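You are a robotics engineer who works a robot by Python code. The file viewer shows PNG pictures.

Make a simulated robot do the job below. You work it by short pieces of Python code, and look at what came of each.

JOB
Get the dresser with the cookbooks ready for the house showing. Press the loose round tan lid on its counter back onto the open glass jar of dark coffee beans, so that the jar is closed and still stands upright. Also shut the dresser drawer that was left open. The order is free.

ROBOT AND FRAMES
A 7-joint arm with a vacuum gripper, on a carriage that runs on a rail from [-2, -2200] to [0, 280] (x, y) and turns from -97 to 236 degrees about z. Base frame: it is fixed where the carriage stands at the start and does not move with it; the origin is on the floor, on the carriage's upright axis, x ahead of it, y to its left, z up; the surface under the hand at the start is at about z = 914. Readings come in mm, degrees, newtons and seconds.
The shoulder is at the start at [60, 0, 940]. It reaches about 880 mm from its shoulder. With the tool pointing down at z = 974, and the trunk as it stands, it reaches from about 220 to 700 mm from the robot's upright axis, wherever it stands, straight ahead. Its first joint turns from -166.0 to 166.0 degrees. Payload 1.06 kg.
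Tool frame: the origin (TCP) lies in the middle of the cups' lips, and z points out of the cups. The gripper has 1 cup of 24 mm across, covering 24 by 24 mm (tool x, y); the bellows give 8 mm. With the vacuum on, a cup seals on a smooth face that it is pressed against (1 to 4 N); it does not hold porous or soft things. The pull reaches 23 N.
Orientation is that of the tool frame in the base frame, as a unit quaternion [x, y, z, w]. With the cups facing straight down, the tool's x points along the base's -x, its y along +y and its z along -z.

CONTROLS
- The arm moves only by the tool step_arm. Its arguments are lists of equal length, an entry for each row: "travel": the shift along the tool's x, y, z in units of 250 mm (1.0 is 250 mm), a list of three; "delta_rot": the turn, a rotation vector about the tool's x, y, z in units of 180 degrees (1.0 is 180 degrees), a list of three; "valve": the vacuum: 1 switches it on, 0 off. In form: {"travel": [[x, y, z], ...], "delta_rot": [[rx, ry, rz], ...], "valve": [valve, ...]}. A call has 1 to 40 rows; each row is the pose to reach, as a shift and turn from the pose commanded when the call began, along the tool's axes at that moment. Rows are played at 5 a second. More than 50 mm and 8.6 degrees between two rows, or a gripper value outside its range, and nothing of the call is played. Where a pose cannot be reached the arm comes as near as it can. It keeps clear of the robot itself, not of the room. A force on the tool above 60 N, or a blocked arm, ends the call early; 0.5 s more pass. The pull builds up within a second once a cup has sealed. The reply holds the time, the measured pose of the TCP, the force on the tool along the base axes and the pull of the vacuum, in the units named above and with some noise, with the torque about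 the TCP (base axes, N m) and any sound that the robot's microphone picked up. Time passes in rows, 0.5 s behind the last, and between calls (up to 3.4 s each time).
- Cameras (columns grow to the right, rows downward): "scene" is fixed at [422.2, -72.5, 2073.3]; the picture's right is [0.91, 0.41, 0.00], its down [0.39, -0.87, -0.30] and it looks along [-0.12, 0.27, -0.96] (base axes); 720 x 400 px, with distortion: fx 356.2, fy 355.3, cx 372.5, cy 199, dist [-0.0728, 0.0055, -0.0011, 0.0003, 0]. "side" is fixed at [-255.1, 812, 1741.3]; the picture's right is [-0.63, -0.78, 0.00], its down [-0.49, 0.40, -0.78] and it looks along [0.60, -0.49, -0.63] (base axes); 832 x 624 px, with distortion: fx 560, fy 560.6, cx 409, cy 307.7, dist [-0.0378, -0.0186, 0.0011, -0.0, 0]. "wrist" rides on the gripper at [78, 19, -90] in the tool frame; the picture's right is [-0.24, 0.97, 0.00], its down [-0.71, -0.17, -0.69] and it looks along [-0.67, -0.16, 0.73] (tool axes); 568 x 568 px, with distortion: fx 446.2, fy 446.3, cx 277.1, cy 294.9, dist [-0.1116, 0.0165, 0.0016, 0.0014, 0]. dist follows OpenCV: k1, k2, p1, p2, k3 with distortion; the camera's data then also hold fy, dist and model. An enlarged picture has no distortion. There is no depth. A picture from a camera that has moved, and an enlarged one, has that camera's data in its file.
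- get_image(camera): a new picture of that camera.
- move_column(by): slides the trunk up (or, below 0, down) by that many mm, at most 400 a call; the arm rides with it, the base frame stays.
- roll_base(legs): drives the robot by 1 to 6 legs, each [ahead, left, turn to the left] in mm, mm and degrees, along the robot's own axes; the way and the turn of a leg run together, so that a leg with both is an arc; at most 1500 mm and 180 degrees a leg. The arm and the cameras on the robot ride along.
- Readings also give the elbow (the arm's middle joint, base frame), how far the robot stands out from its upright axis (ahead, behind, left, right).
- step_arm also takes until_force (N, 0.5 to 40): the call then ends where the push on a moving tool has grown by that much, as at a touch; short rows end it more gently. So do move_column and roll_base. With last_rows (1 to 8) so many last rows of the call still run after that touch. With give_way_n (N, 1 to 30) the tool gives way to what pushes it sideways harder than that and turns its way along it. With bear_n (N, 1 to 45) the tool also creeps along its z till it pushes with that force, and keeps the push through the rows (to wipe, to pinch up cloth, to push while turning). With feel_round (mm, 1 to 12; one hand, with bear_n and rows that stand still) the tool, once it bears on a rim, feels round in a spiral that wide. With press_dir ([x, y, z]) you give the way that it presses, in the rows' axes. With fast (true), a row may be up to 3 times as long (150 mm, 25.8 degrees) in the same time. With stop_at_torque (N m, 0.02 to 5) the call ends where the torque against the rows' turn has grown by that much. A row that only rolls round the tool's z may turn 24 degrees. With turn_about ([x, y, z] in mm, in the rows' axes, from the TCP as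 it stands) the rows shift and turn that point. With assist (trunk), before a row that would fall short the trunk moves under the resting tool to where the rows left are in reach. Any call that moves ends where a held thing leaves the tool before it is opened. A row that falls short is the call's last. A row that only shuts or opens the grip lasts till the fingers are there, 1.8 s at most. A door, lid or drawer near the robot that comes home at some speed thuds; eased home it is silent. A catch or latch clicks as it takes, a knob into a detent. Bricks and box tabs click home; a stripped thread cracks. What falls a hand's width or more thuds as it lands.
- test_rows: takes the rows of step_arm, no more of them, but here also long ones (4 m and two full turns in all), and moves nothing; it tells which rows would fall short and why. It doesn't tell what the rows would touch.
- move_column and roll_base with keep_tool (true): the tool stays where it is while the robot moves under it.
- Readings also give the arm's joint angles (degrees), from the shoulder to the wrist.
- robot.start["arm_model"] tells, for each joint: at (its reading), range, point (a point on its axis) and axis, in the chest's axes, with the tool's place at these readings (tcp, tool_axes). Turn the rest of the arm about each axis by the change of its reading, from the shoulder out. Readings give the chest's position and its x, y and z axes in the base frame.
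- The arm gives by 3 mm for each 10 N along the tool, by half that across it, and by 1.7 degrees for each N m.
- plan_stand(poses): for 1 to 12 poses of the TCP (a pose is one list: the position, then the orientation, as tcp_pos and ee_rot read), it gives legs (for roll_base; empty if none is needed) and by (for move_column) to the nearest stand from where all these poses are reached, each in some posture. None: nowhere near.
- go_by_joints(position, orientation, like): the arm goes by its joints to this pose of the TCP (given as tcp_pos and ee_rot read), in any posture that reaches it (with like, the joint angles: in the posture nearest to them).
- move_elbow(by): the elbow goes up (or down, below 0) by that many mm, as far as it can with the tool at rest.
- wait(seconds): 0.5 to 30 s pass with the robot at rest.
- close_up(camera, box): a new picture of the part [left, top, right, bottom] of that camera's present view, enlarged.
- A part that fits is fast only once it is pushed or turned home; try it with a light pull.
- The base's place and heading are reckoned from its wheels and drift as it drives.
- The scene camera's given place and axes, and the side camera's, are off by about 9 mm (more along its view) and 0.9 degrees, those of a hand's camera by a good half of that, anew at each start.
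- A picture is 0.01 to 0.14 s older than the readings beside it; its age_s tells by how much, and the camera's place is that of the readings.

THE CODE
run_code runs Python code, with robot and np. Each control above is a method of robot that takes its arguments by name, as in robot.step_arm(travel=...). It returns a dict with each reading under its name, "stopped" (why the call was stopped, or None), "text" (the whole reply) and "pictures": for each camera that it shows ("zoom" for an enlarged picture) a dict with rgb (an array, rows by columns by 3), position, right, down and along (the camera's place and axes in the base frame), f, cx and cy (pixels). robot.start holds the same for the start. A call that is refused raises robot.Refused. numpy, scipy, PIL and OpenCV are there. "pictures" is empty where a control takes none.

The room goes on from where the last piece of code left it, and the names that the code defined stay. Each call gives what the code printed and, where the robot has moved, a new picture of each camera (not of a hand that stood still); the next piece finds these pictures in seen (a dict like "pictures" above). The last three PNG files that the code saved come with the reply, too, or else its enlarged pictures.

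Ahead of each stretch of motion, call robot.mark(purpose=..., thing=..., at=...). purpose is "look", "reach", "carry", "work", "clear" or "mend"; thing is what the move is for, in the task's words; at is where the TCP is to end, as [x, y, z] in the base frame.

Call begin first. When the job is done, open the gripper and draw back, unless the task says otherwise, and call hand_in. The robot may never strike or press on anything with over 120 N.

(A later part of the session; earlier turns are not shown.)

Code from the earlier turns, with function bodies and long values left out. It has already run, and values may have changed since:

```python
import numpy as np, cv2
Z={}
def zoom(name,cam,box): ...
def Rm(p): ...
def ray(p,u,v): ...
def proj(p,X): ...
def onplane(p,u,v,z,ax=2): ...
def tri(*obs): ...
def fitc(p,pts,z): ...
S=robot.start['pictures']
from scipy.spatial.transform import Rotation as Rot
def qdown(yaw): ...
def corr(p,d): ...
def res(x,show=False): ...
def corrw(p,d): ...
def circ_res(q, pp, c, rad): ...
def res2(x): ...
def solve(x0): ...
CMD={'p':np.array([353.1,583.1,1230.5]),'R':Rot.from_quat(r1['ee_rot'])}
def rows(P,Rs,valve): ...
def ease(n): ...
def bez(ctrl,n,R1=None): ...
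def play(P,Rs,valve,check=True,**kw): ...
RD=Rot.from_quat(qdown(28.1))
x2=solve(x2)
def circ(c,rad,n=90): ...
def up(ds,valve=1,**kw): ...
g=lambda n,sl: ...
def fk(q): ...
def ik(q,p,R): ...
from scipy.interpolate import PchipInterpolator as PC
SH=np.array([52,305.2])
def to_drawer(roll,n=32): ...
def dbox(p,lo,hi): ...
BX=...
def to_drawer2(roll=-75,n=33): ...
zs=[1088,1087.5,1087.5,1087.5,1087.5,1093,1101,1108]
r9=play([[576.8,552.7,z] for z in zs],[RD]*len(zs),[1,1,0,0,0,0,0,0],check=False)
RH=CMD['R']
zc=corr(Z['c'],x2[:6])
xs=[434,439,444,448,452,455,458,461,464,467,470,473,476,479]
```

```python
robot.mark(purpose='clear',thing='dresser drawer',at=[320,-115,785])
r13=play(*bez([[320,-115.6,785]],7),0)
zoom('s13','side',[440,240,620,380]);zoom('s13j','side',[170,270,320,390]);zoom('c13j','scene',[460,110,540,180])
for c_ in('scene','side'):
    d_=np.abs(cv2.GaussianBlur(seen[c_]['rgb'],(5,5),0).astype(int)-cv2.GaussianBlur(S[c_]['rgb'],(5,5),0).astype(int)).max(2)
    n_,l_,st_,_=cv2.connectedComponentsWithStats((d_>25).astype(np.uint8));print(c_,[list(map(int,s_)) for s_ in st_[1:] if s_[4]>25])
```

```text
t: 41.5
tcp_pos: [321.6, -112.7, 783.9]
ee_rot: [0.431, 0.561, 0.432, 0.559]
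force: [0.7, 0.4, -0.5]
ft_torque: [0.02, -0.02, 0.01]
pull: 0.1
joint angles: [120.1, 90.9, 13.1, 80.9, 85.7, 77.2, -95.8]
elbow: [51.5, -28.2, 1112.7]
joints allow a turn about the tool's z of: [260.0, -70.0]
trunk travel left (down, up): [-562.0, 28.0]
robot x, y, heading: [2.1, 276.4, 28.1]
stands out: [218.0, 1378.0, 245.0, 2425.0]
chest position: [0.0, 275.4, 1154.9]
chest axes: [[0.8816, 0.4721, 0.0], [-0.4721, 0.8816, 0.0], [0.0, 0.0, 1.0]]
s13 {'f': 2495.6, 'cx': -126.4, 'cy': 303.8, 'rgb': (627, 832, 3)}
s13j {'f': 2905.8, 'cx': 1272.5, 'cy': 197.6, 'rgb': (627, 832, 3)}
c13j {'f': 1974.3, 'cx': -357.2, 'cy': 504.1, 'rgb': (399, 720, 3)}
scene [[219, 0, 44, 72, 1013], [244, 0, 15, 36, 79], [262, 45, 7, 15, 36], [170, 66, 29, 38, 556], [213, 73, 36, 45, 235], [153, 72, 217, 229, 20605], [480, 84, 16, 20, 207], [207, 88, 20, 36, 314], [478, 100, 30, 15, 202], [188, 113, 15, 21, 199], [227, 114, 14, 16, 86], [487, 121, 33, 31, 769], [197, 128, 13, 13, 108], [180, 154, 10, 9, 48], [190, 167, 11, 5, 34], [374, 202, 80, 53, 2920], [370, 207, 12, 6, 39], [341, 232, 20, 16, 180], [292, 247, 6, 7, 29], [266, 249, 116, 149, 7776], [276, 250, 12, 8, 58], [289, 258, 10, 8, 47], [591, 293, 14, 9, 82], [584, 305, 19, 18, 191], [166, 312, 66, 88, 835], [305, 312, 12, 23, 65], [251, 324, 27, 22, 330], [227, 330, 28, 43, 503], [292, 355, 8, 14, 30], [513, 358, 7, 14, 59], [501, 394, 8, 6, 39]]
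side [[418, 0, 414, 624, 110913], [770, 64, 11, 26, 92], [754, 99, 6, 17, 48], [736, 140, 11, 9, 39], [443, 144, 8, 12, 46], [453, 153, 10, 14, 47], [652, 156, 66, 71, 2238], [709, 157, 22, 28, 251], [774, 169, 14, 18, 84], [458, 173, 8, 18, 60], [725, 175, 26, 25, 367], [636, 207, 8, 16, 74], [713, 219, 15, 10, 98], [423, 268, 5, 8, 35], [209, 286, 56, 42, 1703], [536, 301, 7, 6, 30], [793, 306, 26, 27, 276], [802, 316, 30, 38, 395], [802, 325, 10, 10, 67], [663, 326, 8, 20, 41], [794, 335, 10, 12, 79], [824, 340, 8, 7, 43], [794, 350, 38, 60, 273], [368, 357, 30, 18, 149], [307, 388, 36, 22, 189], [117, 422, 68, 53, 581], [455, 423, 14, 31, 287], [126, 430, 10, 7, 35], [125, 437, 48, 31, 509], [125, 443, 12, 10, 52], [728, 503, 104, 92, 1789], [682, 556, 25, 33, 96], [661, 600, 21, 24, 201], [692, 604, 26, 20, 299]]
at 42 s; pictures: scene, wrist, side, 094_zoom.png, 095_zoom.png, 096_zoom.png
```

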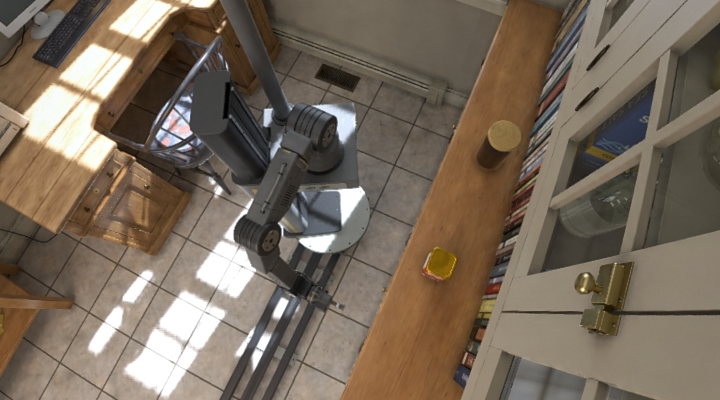

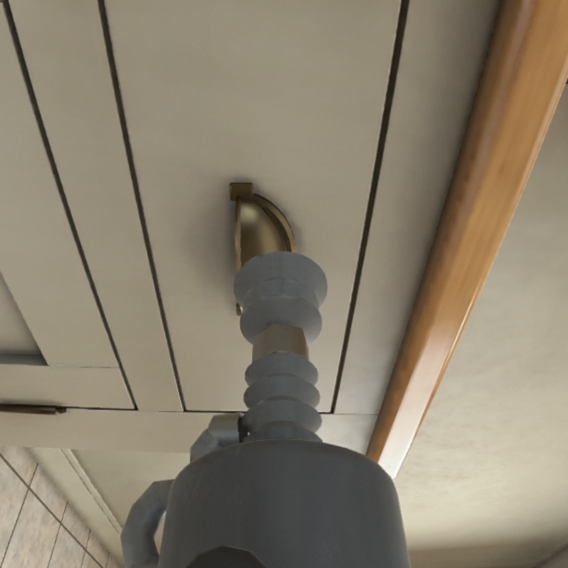

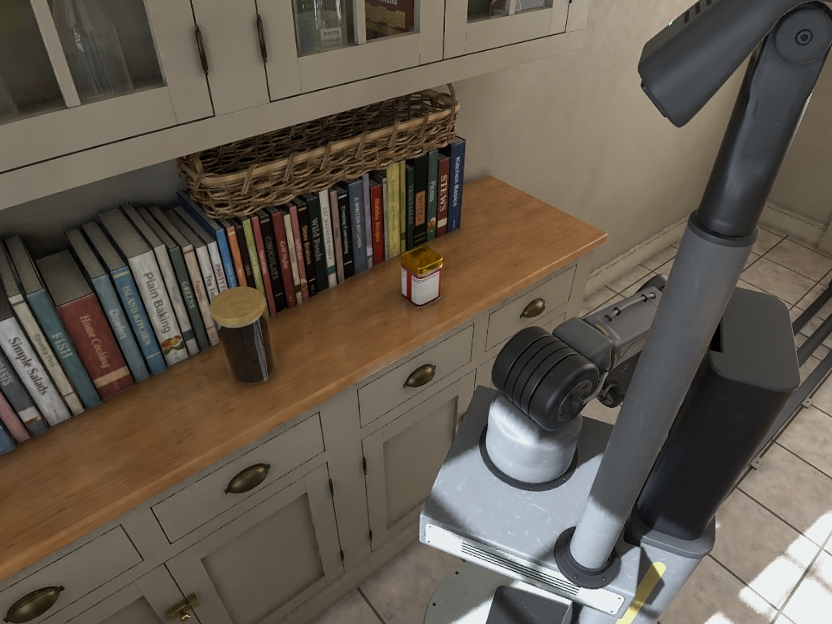

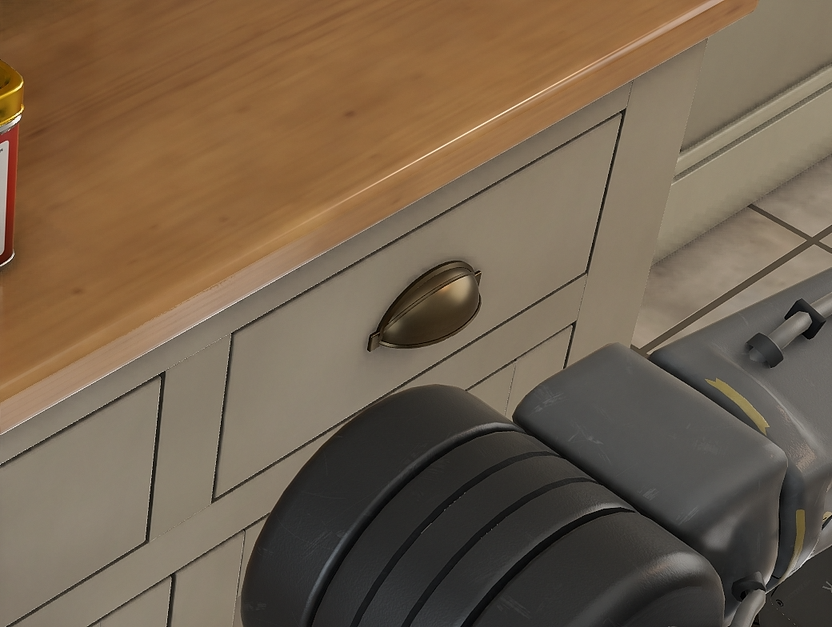

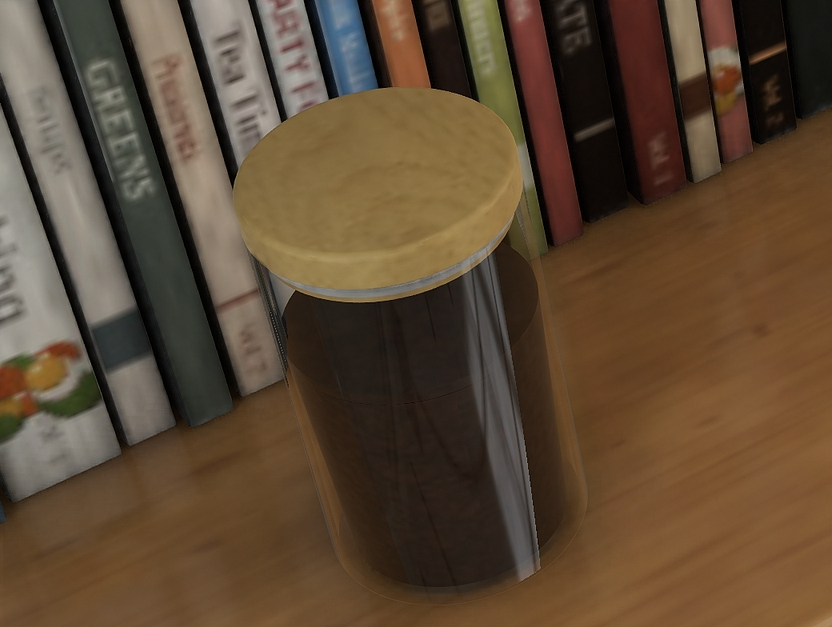

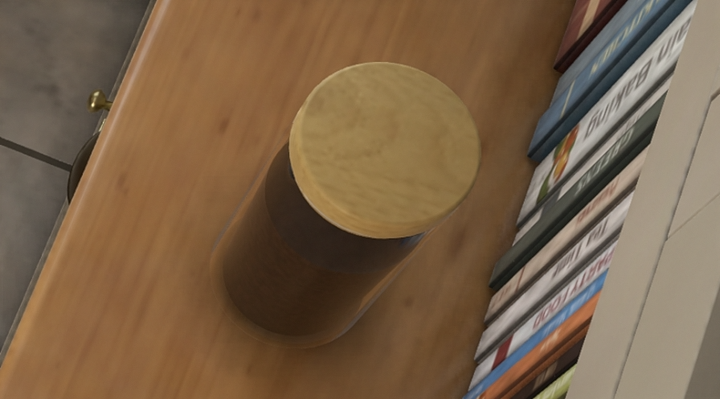

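Request:
hand_in()

```text
Handed in.
```

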